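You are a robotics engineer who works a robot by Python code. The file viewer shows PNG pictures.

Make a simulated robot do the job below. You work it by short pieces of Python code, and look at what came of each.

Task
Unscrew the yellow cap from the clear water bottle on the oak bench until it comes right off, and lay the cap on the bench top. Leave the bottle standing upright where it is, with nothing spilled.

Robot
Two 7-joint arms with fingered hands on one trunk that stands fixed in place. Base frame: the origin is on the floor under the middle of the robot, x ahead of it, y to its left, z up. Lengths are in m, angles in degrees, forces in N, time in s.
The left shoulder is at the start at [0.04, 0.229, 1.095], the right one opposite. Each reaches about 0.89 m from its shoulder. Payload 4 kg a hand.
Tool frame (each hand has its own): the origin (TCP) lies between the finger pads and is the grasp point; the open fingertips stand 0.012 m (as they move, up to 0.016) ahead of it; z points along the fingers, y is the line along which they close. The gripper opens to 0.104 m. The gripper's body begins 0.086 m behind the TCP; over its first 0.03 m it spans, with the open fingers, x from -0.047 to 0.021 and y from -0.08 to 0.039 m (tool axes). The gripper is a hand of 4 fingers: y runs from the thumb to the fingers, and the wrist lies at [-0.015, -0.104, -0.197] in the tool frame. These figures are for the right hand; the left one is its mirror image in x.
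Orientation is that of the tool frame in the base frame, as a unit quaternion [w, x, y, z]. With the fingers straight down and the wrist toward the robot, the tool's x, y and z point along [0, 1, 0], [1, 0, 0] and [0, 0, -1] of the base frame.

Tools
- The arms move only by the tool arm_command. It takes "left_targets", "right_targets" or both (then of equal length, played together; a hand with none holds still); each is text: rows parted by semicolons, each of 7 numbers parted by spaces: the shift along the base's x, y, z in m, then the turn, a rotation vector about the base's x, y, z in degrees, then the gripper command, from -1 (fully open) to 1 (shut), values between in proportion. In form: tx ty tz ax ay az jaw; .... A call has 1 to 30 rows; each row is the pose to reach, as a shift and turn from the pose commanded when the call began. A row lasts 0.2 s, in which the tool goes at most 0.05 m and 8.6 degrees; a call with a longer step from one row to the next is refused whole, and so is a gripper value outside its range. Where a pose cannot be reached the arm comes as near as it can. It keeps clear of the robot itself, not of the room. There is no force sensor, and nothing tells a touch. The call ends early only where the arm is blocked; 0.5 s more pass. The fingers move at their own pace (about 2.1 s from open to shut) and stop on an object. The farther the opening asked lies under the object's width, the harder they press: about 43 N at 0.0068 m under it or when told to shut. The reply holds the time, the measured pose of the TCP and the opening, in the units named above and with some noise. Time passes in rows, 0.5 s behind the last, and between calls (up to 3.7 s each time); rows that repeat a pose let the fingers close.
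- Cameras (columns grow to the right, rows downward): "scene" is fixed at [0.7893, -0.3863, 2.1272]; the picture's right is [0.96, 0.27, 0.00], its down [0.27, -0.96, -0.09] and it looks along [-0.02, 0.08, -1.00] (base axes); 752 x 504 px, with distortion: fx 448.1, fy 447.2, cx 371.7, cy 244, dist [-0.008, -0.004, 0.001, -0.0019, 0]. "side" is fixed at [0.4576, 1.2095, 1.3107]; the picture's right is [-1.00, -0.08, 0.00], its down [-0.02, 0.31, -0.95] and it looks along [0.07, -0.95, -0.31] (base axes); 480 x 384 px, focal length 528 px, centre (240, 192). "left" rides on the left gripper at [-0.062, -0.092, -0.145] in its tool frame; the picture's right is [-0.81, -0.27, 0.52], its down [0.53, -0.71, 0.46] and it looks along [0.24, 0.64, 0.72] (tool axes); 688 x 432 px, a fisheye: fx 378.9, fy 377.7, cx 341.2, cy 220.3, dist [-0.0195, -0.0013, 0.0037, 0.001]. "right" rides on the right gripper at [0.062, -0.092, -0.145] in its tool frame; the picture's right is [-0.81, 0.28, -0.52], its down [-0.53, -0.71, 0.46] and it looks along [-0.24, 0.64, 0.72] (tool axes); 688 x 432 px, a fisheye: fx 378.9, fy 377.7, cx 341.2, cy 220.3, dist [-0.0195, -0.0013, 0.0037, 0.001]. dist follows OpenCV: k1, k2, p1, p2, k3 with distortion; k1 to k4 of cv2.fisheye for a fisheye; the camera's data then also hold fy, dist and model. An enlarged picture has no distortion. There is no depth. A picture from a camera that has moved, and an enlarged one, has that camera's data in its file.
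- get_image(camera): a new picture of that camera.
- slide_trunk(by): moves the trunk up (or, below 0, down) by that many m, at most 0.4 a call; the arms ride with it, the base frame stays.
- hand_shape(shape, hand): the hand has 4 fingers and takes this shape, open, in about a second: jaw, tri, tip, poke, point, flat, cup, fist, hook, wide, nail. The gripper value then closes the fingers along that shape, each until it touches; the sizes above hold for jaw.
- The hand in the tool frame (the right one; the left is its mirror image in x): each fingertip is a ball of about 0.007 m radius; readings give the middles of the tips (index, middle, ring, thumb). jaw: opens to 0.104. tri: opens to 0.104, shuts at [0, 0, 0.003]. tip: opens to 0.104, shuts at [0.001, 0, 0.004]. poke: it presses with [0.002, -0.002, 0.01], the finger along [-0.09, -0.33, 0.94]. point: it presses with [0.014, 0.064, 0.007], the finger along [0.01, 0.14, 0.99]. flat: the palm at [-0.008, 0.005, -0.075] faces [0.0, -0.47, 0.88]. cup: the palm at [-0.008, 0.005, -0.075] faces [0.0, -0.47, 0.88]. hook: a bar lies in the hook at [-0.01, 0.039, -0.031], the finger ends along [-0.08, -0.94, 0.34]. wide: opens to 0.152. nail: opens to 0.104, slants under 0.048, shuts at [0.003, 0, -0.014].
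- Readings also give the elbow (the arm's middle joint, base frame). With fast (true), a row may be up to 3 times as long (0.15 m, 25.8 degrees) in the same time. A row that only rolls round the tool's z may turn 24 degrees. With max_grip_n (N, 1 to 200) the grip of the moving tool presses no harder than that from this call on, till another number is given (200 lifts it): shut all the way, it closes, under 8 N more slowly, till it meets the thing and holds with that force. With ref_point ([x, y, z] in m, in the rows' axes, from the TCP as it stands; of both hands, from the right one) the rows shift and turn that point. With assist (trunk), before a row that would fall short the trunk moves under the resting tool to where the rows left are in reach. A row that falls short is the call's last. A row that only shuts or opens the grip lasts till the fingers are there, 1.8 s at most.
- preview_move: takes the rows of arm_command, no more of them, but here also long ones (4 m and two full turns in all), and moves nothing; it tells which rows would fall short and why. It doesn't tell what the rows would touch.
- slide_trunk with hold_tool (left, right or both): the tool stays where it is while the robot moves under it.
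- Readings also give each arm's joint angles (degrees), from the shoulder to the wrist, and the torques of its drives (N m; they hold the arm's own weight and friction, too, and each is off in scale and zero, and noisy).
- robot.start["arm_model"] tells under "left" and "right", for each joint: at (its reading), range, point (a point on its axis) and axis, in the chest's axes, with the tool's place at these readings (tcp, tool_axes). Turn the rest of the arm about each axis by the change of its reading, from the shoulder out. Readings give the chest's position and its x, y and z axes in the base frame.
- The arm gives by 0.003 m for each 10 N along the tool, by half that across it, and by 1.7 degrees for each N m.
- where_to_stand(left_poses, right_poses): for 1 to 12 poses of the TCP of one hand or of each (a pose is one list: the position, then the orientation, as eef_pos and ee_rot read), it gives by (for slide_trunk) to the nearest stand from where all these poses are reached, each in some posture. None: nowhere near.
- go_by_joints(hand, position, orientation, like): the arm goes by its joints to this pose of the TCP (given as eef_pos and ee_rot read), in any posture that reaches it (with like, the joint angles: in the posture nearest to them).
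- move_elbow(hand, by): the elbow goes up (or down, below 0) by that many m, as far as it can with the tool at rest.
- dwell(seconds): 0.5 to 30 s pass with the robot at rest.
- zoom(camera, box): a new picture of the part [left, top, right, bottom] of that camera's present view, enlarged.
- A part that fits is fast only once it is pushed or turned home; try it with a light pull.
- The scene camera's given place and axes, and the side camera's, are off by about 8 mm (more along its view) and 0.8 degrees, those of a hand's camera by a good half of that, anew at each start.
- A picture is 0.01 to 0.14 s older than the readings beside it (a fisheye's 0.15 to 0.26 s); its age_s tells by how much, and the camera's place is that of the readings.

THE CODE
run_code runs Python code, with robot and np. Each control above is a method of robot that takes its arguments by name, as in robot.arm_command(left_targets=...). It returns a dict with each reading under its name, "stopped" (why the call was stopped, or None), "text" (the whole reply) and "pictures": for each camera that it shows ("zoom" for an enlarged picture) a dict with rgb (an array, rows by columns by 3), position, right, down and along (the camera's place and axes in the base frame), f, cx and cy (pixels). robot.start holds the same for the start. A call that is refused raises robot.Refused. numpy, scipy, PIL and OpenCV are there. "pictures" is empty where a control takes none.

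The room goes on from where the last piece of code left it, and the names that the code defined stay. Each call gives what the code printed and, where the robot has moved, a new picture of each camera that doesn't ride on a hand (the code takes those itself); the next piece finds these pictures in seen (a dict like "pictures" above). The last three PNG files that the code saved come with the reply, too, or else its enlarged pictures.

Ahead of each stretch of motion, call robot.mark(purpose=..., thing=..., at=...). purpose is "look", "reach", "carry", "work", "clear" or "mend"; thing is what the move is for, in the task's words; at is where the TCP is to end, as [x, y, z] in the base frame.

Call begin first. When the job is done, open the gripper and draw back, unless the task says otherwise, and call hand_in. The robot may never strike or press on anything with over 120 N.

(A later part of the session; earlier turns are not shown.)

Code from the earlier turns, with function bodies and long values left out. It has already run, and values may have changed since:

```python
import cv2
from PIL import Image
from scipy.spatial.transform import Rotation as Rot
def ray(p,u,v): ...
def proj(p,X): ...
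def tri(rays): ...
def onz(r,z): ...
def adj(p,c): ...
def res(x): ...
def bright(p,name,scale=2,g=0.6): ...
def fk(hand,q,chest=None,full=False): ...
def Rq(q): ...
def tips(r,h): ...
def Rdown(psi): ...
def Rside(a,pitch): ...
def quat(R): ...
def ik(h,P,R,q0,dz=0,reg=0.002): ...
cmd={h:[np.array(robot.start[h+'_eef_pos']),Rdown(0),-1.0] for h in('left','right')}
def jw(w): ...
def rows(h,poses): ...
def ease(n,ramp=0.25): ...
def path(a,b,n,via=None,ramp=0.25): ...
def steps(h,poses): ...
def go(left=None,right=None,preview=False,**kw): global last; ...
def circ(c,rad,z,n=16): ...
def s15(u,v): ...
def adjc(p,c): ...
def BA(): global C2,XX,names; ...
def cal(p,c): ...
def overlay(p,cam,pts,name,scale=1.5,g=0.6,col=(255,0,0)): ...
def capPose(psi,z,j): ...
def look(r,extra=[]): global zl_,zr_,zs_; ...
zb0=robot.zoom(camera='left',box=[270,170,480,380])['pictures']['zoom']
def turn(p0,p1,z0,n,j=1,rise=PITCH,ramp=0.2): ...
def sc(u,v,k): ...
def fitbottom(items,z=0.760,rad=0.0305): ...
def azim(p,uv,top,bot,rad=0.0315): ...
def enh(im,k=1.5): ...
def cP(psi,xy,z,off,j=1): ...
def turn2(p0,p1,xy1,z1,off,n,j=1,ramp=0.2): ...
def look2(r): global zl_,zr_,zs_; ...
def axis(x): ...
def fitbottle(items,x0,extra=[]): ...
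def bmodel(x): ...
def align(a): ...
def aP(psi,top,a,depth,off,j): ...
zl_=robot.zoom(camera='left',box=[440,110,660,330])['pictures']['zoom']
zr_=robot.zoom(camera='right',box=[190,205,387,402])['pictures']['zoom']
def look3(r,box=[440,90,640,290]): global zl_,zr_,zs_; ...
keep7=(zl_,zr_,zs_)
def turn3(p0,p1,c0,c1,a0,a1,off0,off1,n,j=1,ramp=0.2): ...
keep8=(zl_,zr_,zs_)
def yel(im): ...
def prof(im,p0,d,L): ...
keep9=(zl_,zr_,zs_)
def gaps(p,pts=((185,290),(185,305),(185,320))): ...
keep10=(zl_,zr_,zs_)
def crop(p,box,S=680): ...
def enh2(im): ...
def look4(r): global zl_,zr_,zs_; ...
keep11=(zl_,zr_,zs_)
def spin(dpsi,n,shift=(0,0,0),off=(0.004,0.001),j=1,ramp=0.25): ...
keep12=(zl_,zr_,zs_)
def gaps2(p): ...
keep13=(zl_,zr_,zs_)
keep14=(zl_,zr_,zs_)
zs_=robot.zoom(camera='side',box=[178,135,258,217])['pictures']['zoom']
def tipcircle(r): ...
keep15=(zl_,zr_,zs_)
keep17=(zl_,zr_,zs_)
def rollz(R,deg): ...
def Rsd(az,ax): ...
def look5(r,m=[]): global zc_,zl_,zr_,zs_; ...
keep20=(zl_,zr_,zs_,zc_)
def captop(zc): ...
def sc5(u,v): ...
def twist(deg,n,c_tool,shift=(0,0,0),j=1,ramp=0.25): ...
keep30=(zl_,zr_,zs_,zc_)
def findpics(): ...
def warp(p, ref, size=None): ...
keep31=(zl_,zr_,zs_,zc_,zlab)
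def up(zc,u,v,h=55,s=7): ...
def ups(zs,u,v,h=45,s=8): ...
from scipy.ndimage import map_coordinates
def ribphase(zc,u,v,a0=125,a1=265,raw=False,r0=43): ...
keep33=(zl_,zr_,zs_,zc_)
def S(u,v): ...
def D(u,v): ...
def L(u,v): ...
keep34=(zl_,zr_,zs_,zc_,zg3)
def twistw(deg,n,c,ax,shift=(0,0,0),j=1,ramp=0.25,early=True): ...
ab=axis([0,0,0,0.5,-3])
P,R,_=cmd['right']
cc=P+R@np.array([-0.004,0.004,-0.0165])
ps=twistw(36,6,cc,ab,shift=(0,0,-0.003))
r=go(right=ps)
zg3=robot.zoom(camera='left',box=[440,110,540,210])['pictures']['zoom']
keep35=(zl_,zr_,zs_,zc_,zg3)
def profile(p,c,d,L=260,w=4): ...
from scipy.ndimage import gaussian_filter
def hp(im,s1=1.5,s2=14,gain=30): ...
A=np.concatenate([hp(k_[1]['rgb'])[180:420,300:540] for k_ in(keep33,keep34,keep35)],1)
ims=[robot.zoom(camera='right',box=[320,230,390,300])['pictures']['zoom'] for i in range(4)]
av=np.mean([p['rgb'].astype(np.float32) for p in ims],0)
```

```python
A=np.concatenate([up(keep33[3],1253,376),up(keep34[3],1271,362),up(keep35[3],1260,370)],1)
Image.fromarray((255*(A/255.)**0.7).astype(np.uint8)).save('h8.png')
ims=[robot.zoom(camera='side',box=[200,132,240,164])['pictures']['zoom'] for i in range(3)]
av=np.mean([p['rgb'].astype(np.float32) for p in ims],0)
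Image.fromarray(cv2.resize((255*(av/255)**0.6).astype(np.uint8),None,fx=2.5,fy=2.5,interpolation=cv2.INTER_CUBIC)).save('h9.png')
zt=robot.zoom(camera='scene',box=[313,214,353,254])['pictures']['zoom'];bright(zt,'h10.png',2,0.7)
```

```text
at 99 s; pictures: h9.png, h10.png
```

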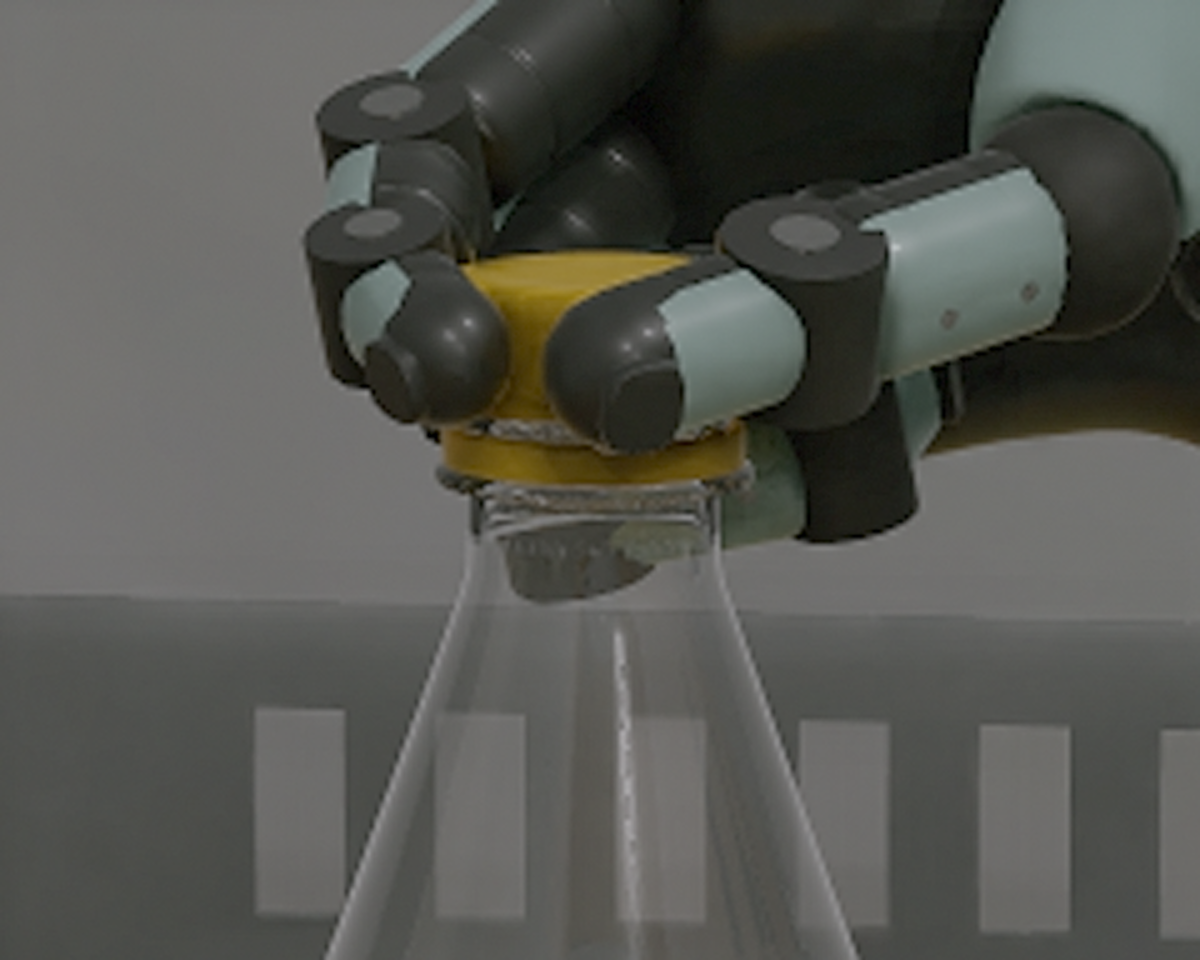

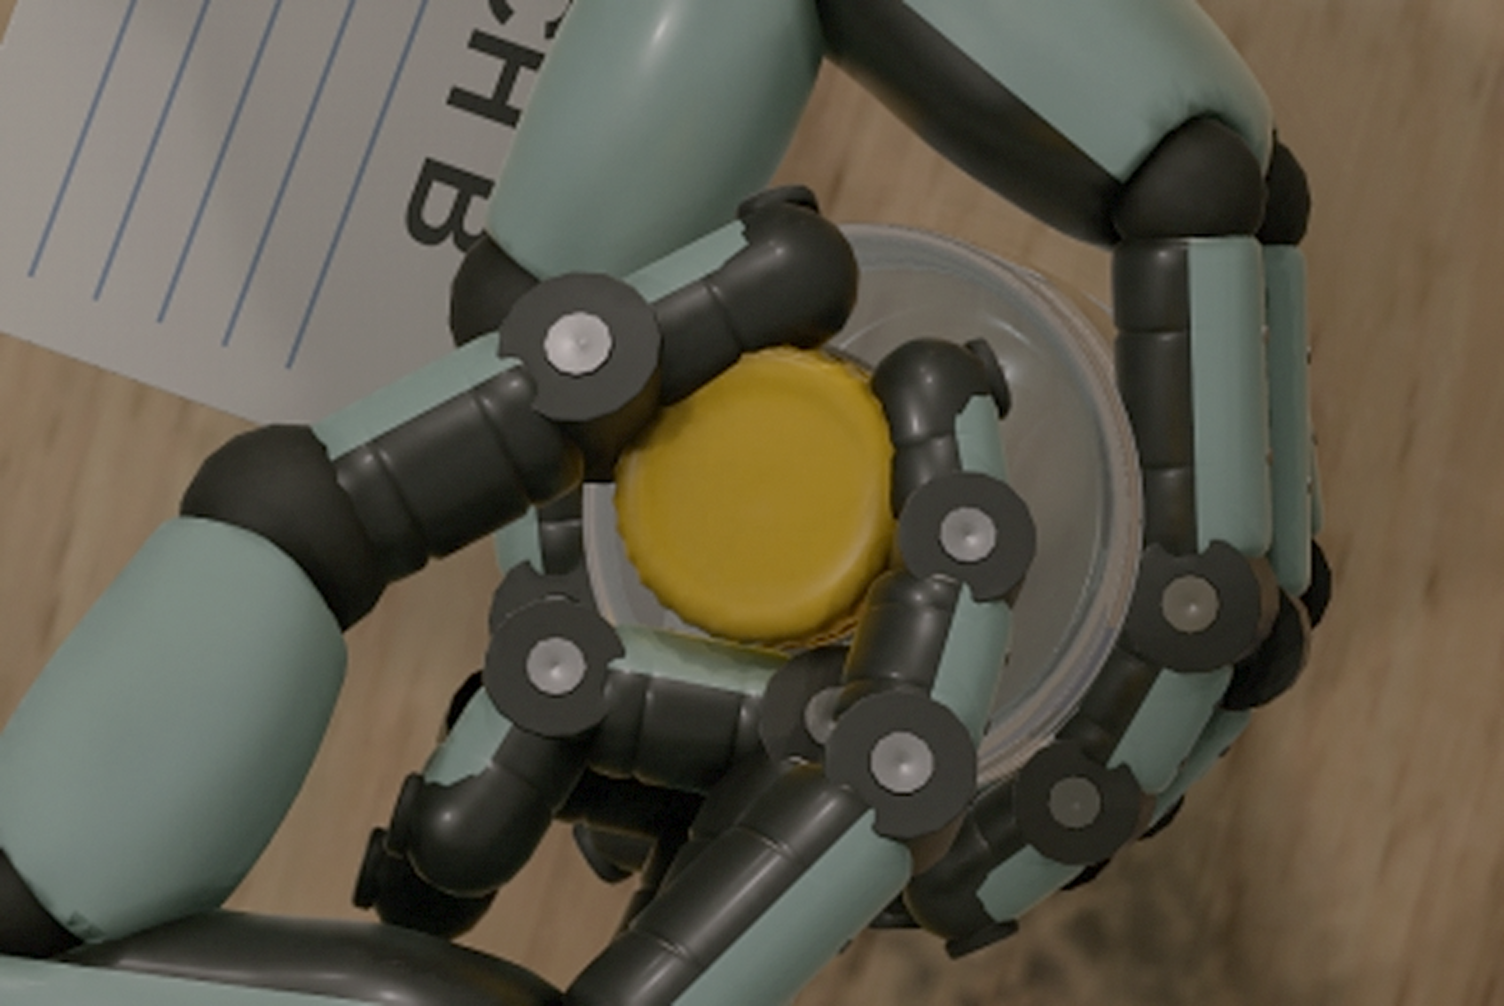

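View /workdir/runs/start0/h8.png

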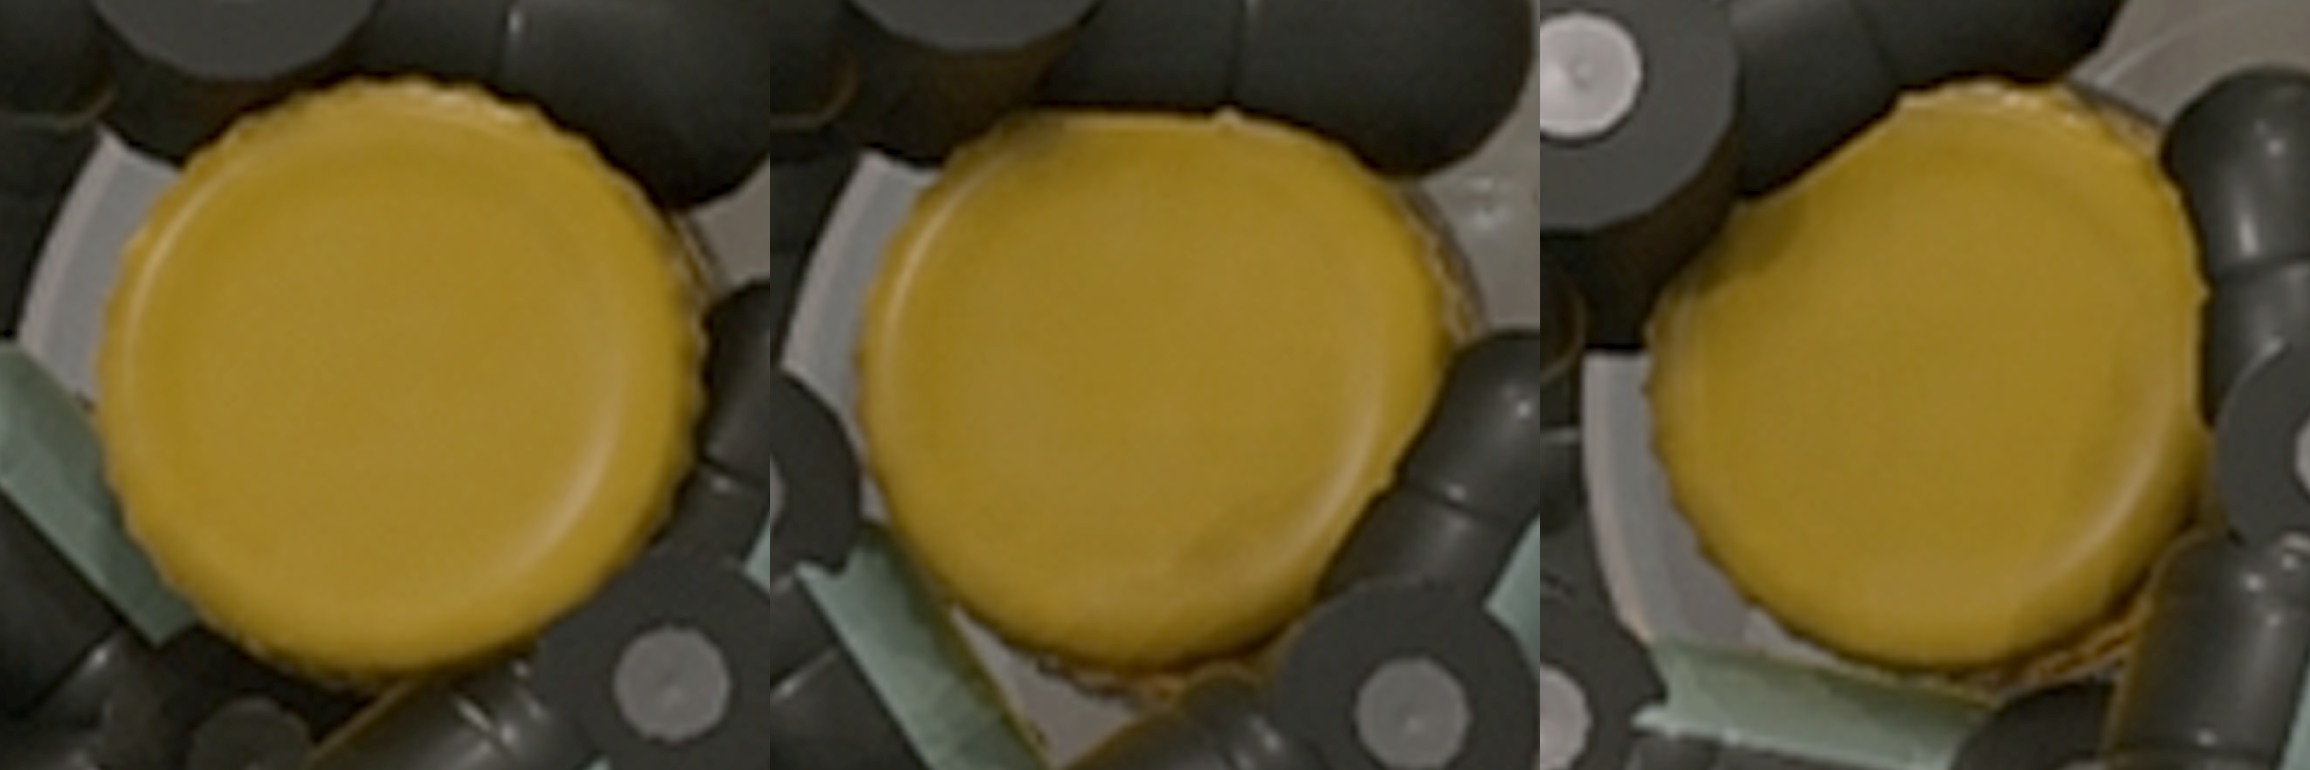

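```python
def cropdir(p,X,half=0.024,n=480):
    # virtual pinhole view centred on X, with up along the vertical
    o=np.array(p['position']);al=X-o;dist=np.linalg.norm(al);al/=dist
    ri=np.cross(al,[0,0,1.]);ri/=np.linalg.norm(ri);dn=np.cross(al,ri)
    ref=dict(rgb=np.zeros((n,n,3)),cx=n/2,cy=n/2,f=n/2/half*dist,right=ri,down=dn,along=al)
    return warp(p,ref)
def ringctr(p,z0=0.952):
    im=p['rgb'].astype(np.float32);m=((im[...,0]-im[...,2])/(im[...,0]+im[...,2]+1)>0.6)&(im[...,0]>40)
    v,u=np.nonzero(m);o,d=ray(p,u.mean(),v.mean())
    return o+d*0.145
lst=[keep7[0],keep10[0],keep14[0],keep20[0],keep30[0],keep34[4],keep35[4],zb0]
ims=[cropdir(p,ringctr(p)) for p in lst]
A=np.concatenate([np.concatenate(ims[:4],1),np.concatenate(ims[4:],1)],0)
Image.fromarray((255*(A/255.)**0.55).astype(np.uint8)).save('h11.png')
```

```text
at 99 s; pictures: h11.png
```

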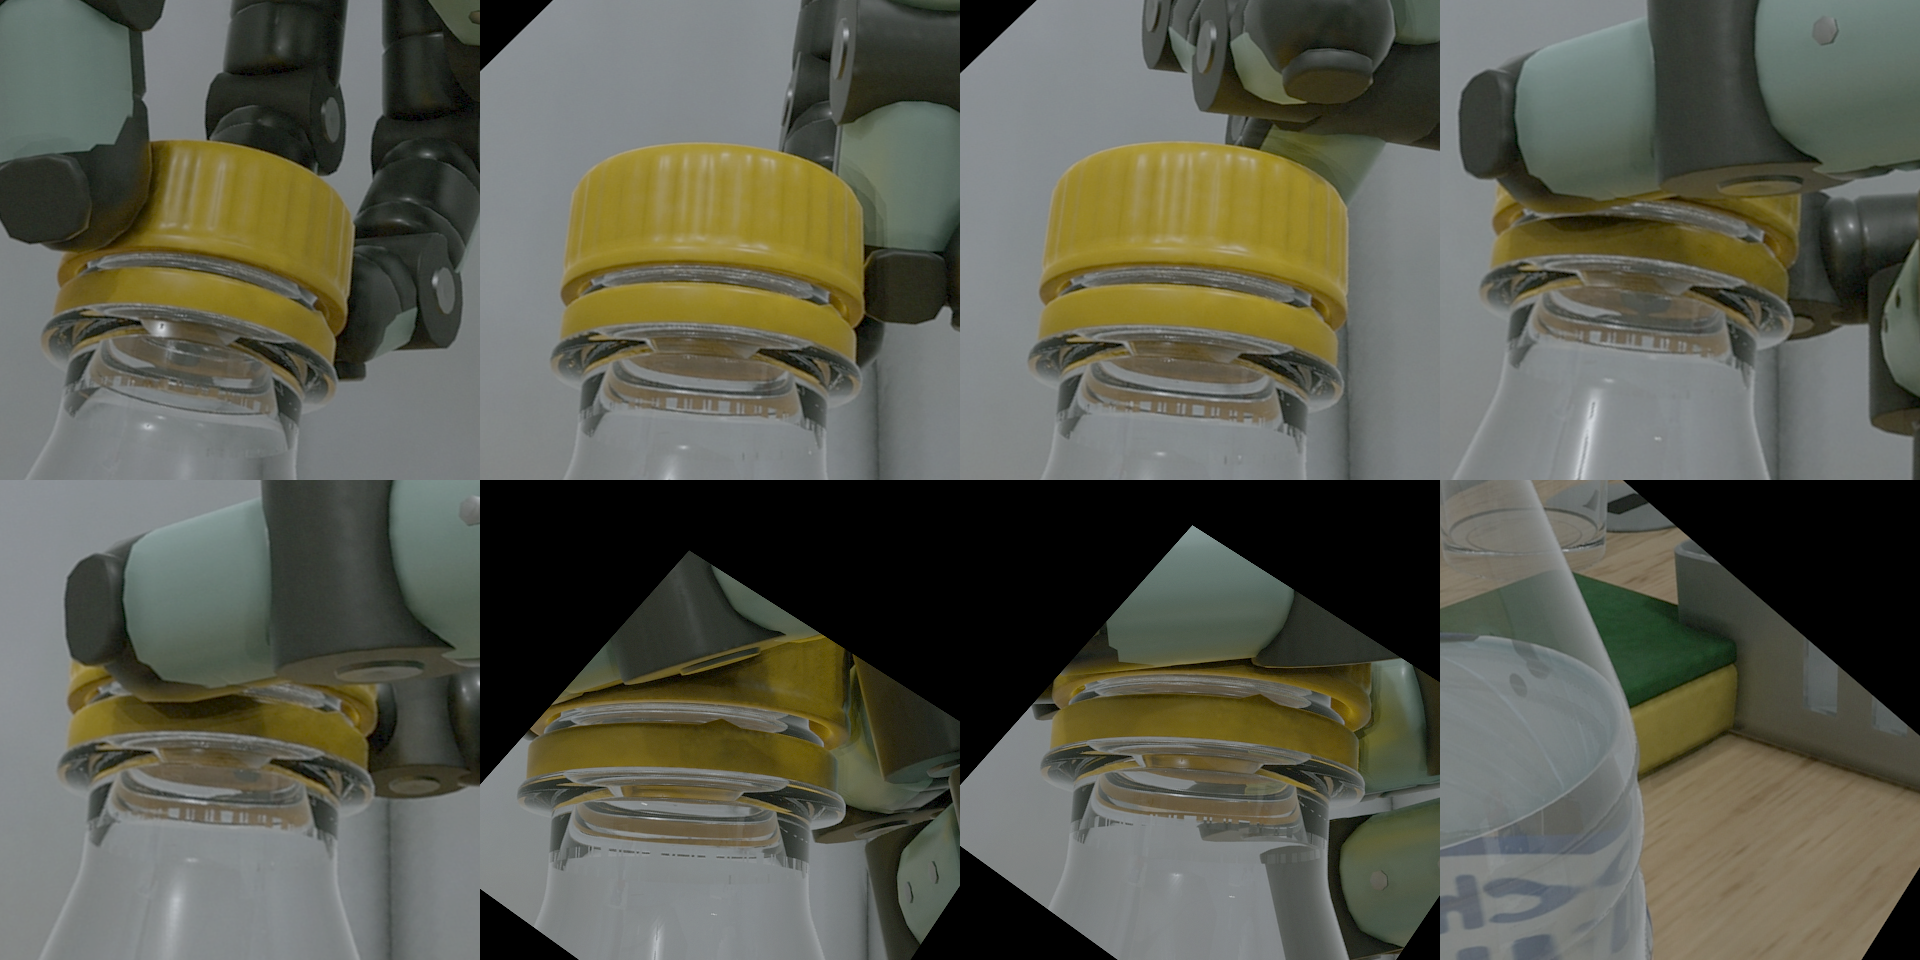

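View /workdir/runs/start0/h11.png

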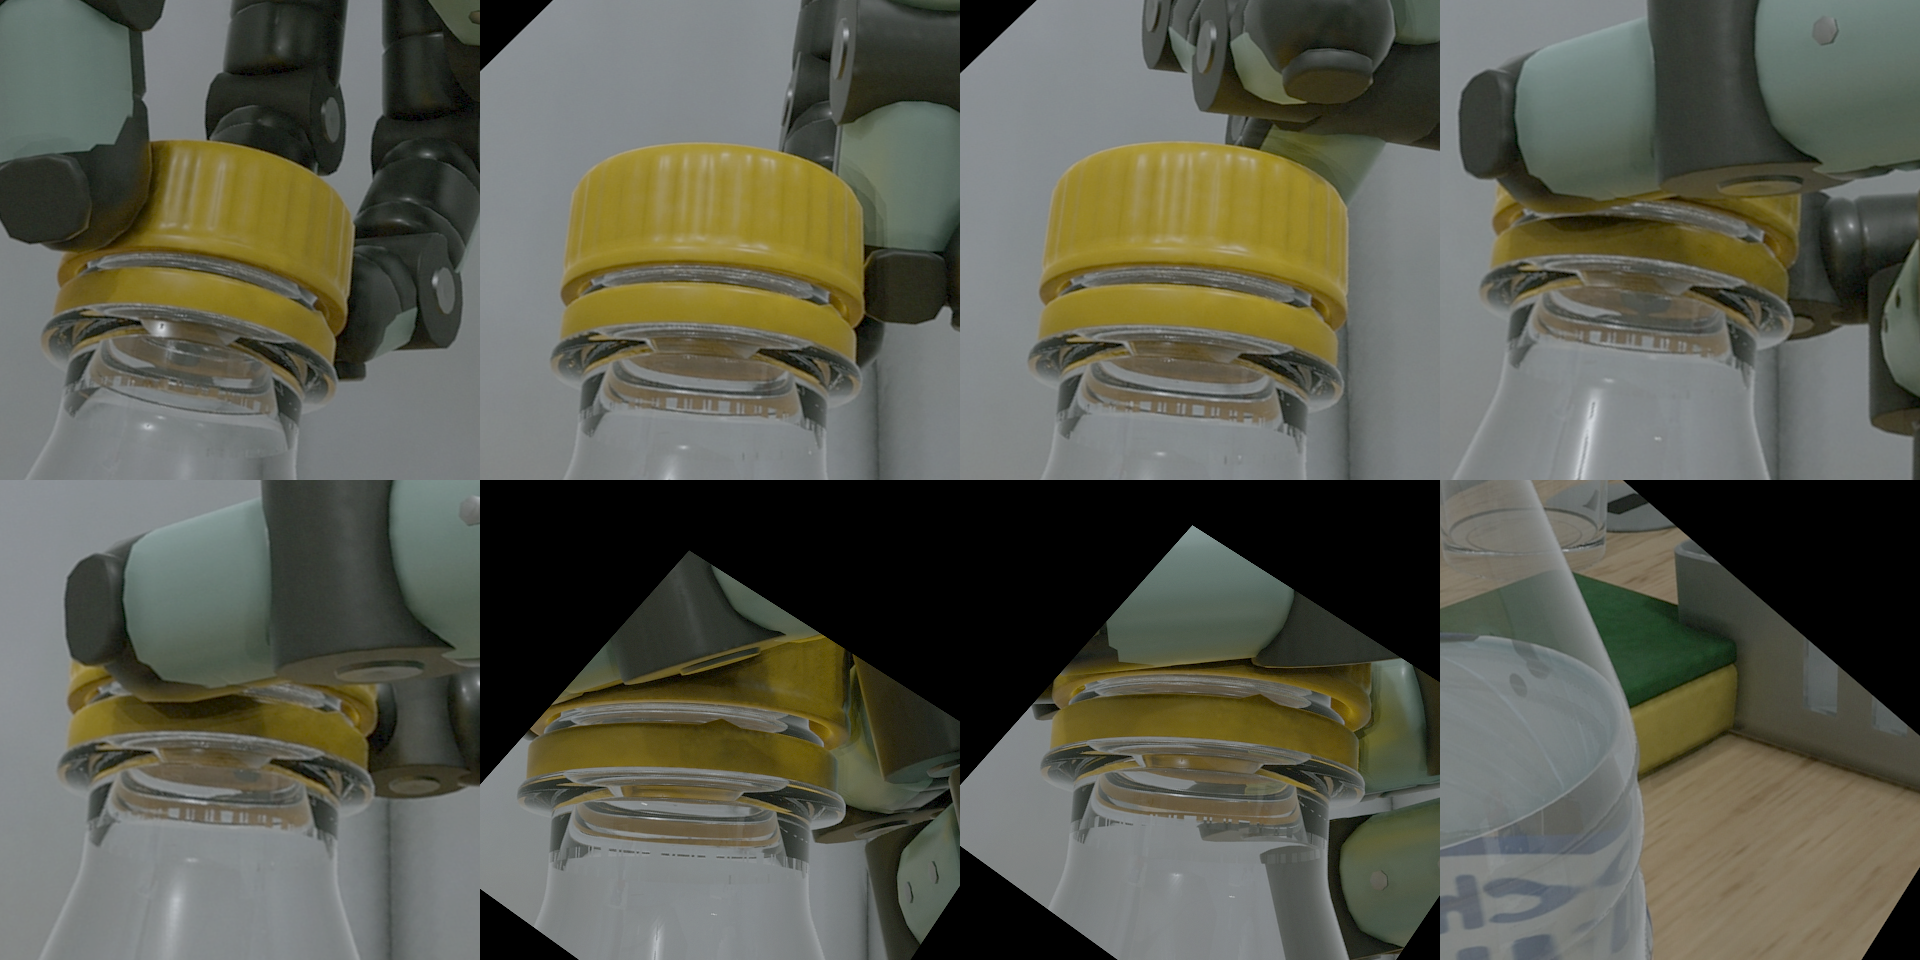

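```python
def up2(zc,u,v,h=95,s=4):
    x,y=sc5(u,v);im=zc['rgb']
    M=np.array([[s,0,-s*(x-h)],[0,s,-s*(y-h)]],float)
    return cv2.warpAffine(im,M,(2*h*s,2*h*s),flags=cv2.INTER_CUBIC)
A=np.concatenate([up2(keep20[3],1240,395),up2(keep30[3],1240,385),up2(keep31[3],1255,410)],1)
Image.fromarray((255*(A/255.)**0.5).astype(np.uint8)).save('h12.png')
print(robot.start['text'][:3000])
```

```text
t: 0.0
left_eef_pos: [0.6277, -0.016, 1.0809]
left_ee_rot: [0.0, 0.707, 0.707, 0.0]
left_grip_width: 0.1035
left_shape: jaw
left_fingertips: [[-0.006, 0.0585, 0.0036], [0.0122, 0.0592, 0.0044], [0.0281, 0.0597, 0.0002], [-0.0002, -0.0585, 0.0023]]
left_joint angles: [94.9, 8.0, -63.0, 77.3, 52.8, -100.8, 57.6]
left_joint torques: [30.19, -0.66, 5.77, -0.66, -0.63, 0.35, -0.02]
left_elbow: [0.3813, 0.2477, 1.1369]
right_eef_pos: [0.3356, -0.3806, 1.176]
right_ee_rot: [0.0, 0.708, 0.706, -0.002]
right_grip_width: 0.1032
right_shape: jaw
right_fingertips: [[0.0058, 0.0584, 0.0035], [-0.0113, 0.0587, 0.0037], [-0.0273, 0.0591, -0.0007], [-0.0004, -0.0593, 0.002]]
right_joint angles: [93.9, 79.1, -30.1, 122.8, 99.6, -115.6, 42.6]
right_joint torques: [8.2, -1.31, 3.83, -3.15, -0.26, 0.75, 0.12]
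right_elbow: [0.1217, -0.5649, 1.1251]
trunk travel left (down, up): [-0.3, 0.207]
chest position: [0.0141, -0.0006, 1.0938]
chest axes: [[0.9999, -0.0002, -0.0135], [0.0002, 1.0, 0.0], [0.0135, 0.0, 0.9999]]
at 99 s; pictures: none, as the robot has not moved
```

View /workdir/runs/start0/h12.png

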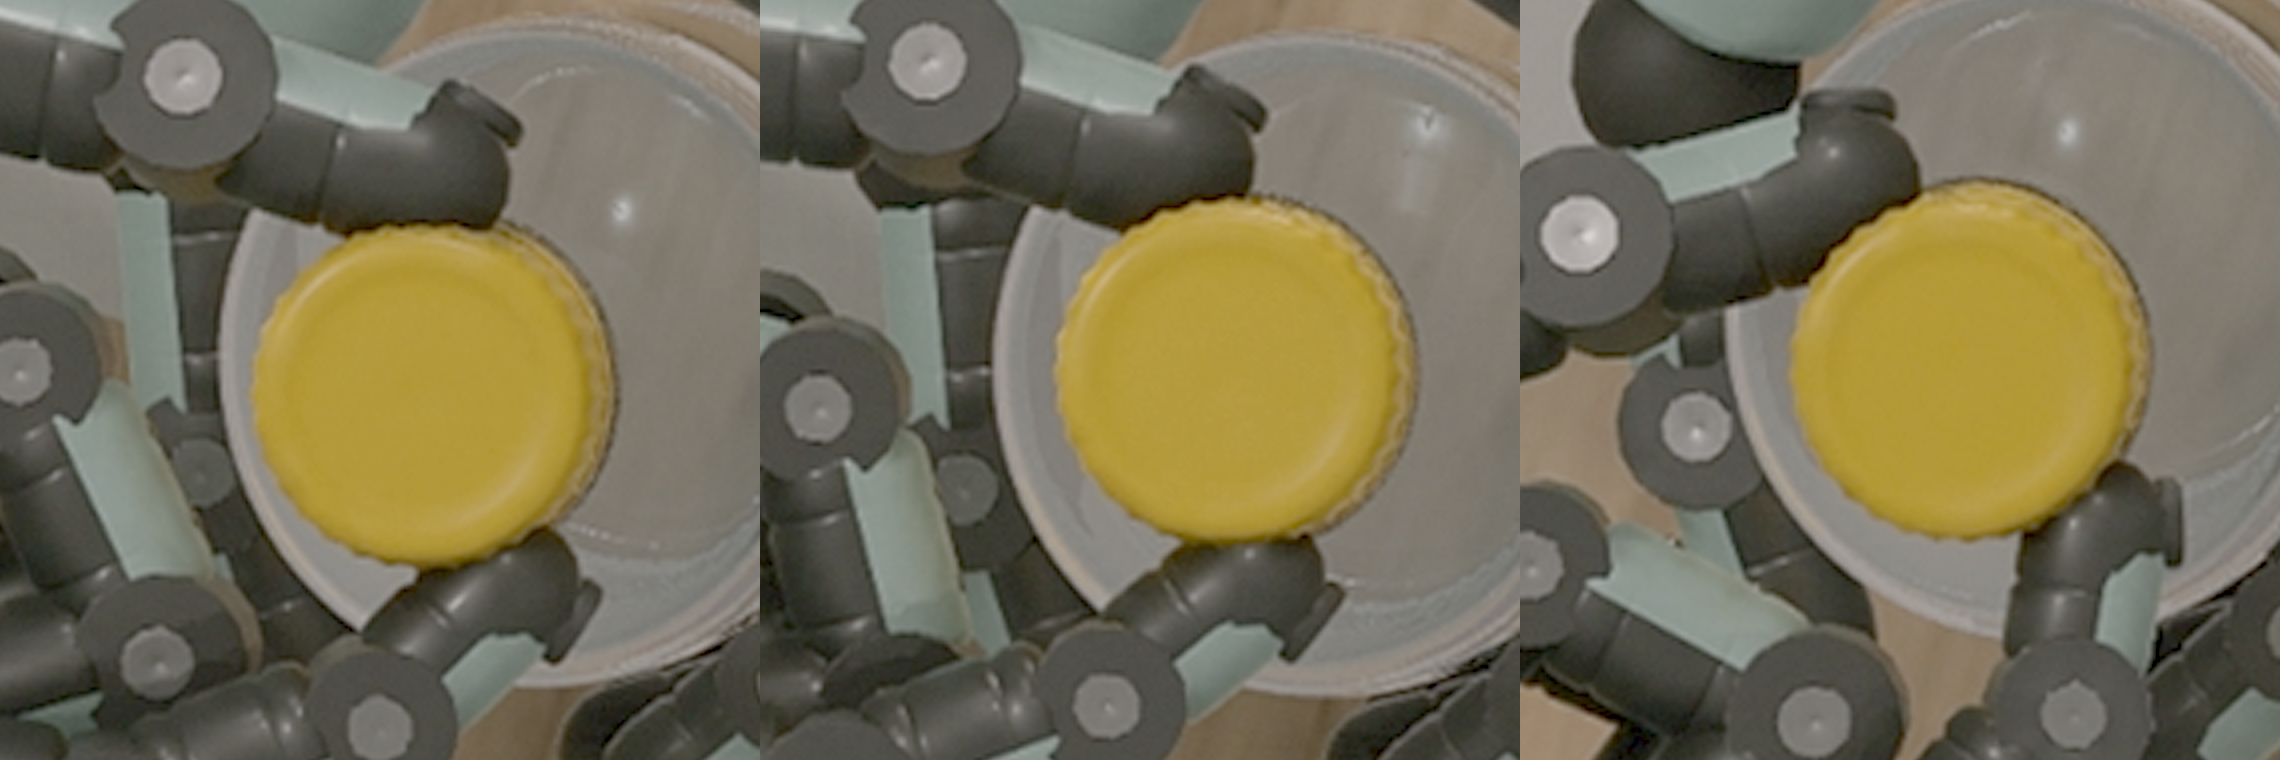

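```python
P,R,_=cmd['right']
robot.mark(purpose='clear',thing='yellow cap',at=[float(v) for v in P])
def errs(r):
    for h in('left','right'):
        print(h,'err',np.round(np.degrees((Rq(r[h+'_ee_rot'])*Rot.from_matrix(cmd[h][1]).inv()).as_rotvec()),2),np.round((np.array(r[h+'_eef_pos'])-cmd[h][0])*1000,1),r[h+'_joint torques'])
tz=[zt]
errs(r)
for F in(26,15):
    r=go(right=[[P,R,1]],max_grip_n=F)
    print(F,r['t'],r['right_fingertips'],r['right_grip_width']);errs(r)
    tz.append(robot.zoom(camera='scene',box=[313,214,353,254])['pictures']['zoom'])
A=np.concatenate([p['rgb'][60:460,120:540] for p in tz],1)
Image.fromarray(cv2.resize((255*(A/255.)**0.6).astype(np.uint8),None,fx=1.7,fy=1.7,interpolation=cv2.INTER_CUBIC)).save('h13.png')
```

```text
left err [-0.31  0.    0.91] [-0.6  1.6  1.1] [25.62, -10.17, 0.62, 5.95, -0.31, 0.96, -0.14]
right err [-0.35  0.04 -0.62] [-1.  -2.3  0.7] [19.13, 3.43, 10.29, 3.57, 0.24, 2.98, 0.41]
26 99.3 [[0.0018, 0.0119, 0.0008], [-0.0099, -0.0013, -0.061], [-0.025, -0.0045, -0.0661], [0.0031, -0.009, 0.0019]] 0.0167
left err [-0.37 -0.06  0.96] [-0.2  1.9  1. ] [25.35, -11.29, 1.55, 5.55, -0.4, 1.22, -0.07]
right err [-0.13  0.   -0.62] [ 0.2 -1.7  1. ] [18.81, 3.99, 10.33, 2.85, 0.27, 2.95, 0.3]
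15 100.6 [[0.0025, 0.0126, 0.0026], [-0.0099, -0.0013, -0.061], [-0.025, -0.0045, -0.0661], [0.0031, -0.009, 0.0019]] 0.0164
left err [-0.37 -0.14  0.39] [-0.8  2.   1. ] [25.87, -10.69, 1.17, 6.3, -0.47, 1.22, -0.18]
right err [ 0.17  0.05 -0.2 ] [-1.8 -1.   1.6] [17.23, 4.47, 8.93, 2.41, 0.12, 1.79, 0.01]
at 101 s; pictures: scene, side
```

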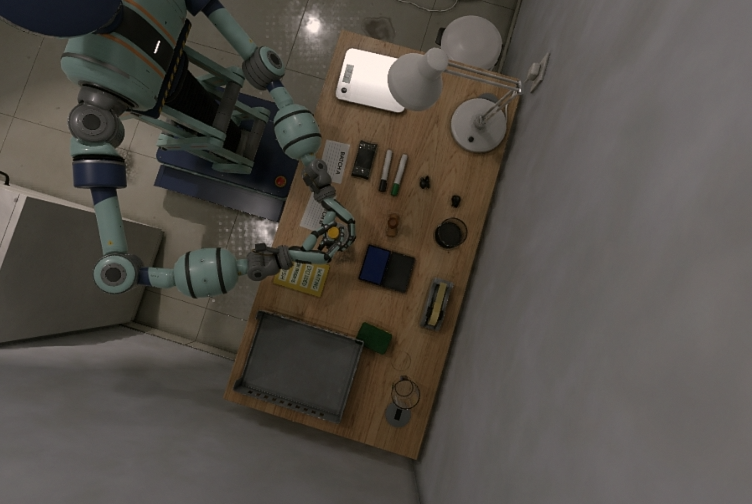

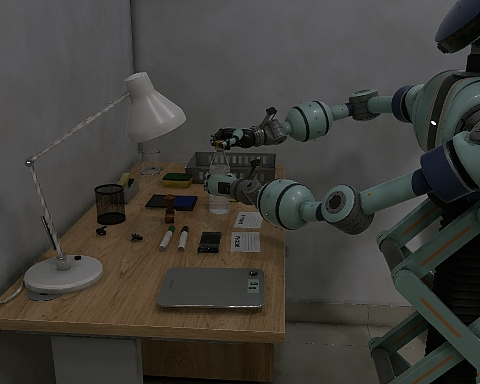

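View /workdir/runs/start0/h13.png

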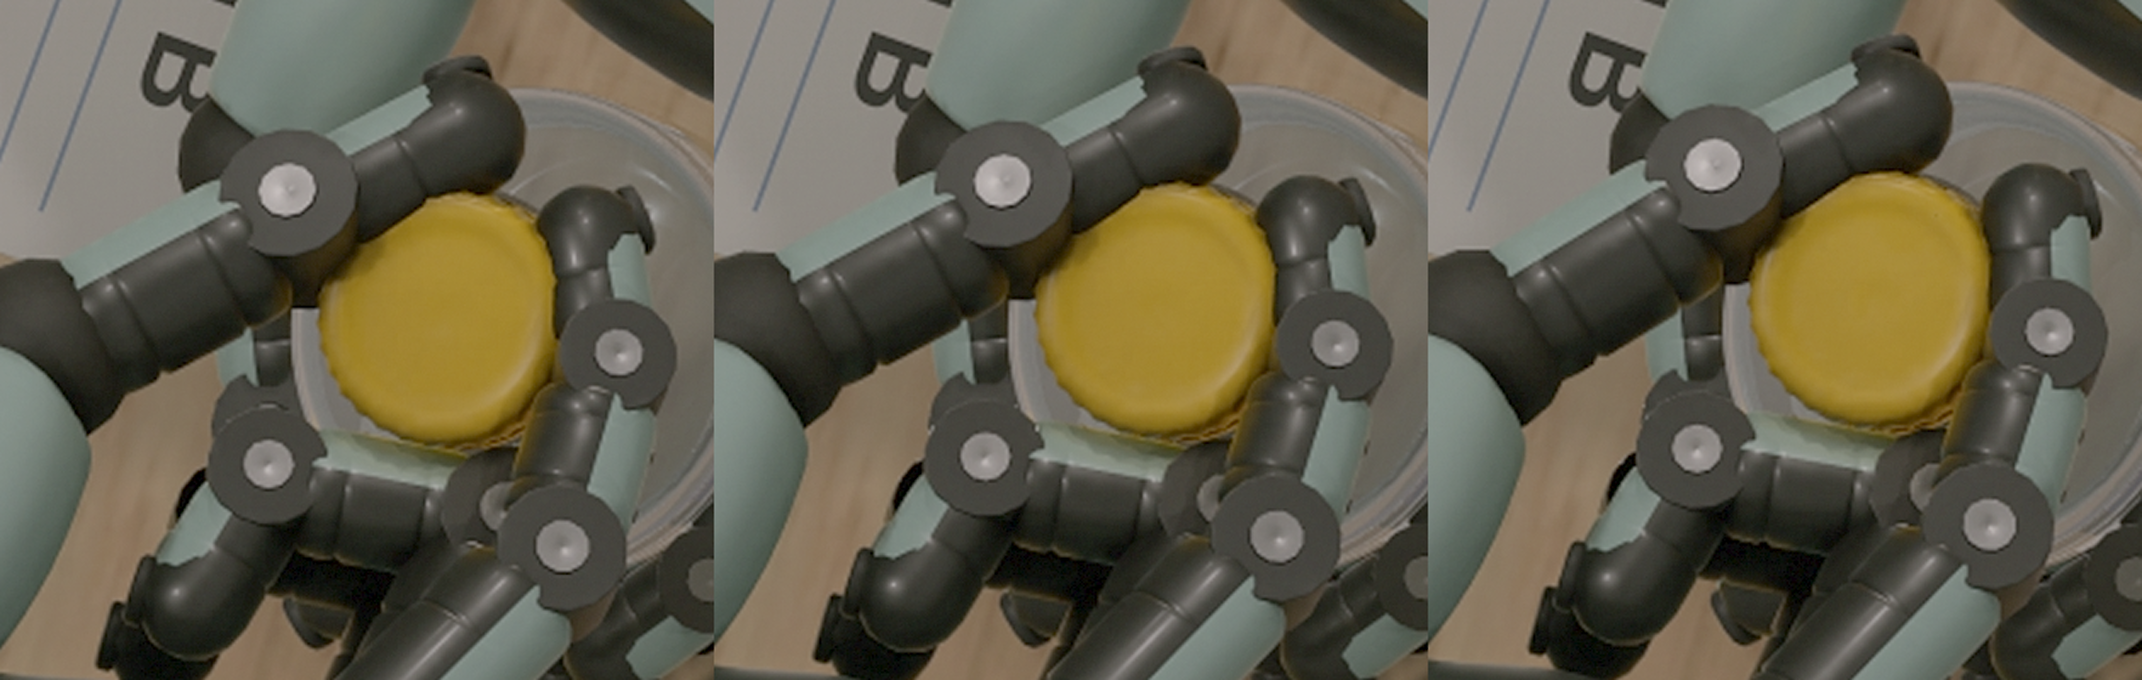

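```python
def findreads():
    out=[]
    def rec(n,o,d=0):
        if isinstance(o,dict) and 'right_shape' in o: out.append((n,o))
        elif isinstance(o,(list,tuple)) and d<2 and len(o)<40:
            for i,v in enumerate(o): rec(n+'['+str(i)+']',v,d+1)
    for n,o in list(globals().items()):
        if not n.startswith('__'): rec(n,o)
    return out
for n,o in findreads(): print(n,o['t'],o['right_shape'],o['right_grip_width'],o['right_fingertips'])
pics=[k_ for k_ in(keep7,keep8,keep9,keep11,keep12,keep13,keep15,keep17)]
A=np.concatenate([np.concatenate([cv2.resize(k_[1]['rgb'],(480,480)) for k_ in pics[i:i+4]],1) for i in(0,4)],0)
Image.fromarray((255*(A/255.)**0.6).astype(np.uint8)).save('h14.png')
```

```text
r 100.6 tip 0.0164 [[0.0025, 0.0126, 0.0026], [-0.0099, -0.0013, -0.061], [-0.025, -0.0045, -0.0661], [0.0031, -0.009, 0.0019]]
last 100.6 tip 0.0164 [[0.0025, 0.0126, 0.0026], [-0.0099, -0.0013, -0.061], [-0.025, -0.0045, -0.0661], [0.0031, -0.009, 0.0019]]
r1 5.5 tri 0.0602 [[0.0079, 0.0374, 0.0033], [-0.0087, 0.0375, 0.0041], [-0.0252, -0.0078, -0.0551], [-0.001, -0.0379, 0.0035]]
r2 9.6 tri 0.0602 [[0.0079, 0.0374, 0.0033], [-0.0087, 0.0375, 0.0041], [-0.0252, -0.0078, -0.0551], [-0.001, -0.0379, 0.0035]]
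r3 15.3 tri 0.0176 [[0.0104, 0.0212, 0.0047], [-0.0086, 0.0143, 0.0024], [-0.0255, -0.0043, -0.0653], [0.0098, -0.0167, 0.002]]
r4 17.4 tri 0.0176 [[0.0104, 0.0212, 0.0047], [-0.0092, 0.0153, 0.0031], [-0.0255, -0.0043, -0.0653], [0.0104, -0.0157, 0.0017]]
r5 19.5 tri 0.006 [[0.0063, -0.0043, -0.0014], [-0.0063, 0.0123, 0.0031], [-0.0248, -0.0068, -0.063], [-0.0074, 0.0058, -0.005]]
r6 22.4 tri 0.0542 [[0.0088, 0.0336, 0.0033], [-0.0096, 0.0355, 0.0044], [-0.0243, -0.0074, -0.0554], [-0.0006, -0.0361, 0.0035]]
r7 26.2 tri 0.0189 [[0.0083, 0.0131, 0.003], [-0.0074, 0.017, 0.0028], [-0.0251, -0.0072, -0.0607], [0.0003, -0.0215, 0.002]]
r8 28.2 tri 0.0156 [[0.0072, 0.0109, 0.0026], [-0.0105, 0.0129, 0.0022], [-0.0248, -0.0036, -0.0661], [0.012, -0.0166, 0.0004]]
r9 33.5 tri 0.025 [[0.0093, 0.019, 0.0046], [-0.0087, 0.0128, 0.0015], [-0.0257, -0.0072, -0.0566], [0.0005, -0.0205, 0.0021]]
r10 35.6 tri 0.0004 [[0.008, 0.0132, 0.0047], [-0.0092, -0.0013, 0.0004], [-0.025, -0.0069, -0.0559], [0.0019, 0.0036, 0.0005]]
r11 45.8 tip 0.0264 [[0.0003, 0.0218, 0.0029], [-0.009, -0.0041, -0.0535], [-0.0254, -0.0068, -0.0604], [0.0, -0.0183, 0.002]]
r14 49.9 tip 0.0113 [[0.0053, -0.0181, -0.0102], [-0.0081, 0.0003, -0.0575], [-0.0249, -0.0035, -0.065], [-0.0039, 0.0124, -0.0098]]
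r15 58.4 tri 0.0199 [[0.0113, 0.0205, 0.0036], [-0.0098, 0.0184, 0.0034], [-0.0258, -0.0071, -0.0635], [-0.0015, -0.0162, 0.0011]]
r19 70.0 tri 0.0162 [[0.0058, 0.021, 0.0042], [-0.0116, 0.0043, -0.0007], [-0.0257, -0.0044, -0.065], [0.0229, -0.0094, -0.0021]]
r20 80.5 tip 0.0299 [[-0.0013, 0.0234, 0.0016], [-0.0072, -0.004, -0.0556], [-0.0249, -0.0057, -0.0641], [0.0011, -0.0135, 0.0009]]
at 101 s; pictures: h14.png
```

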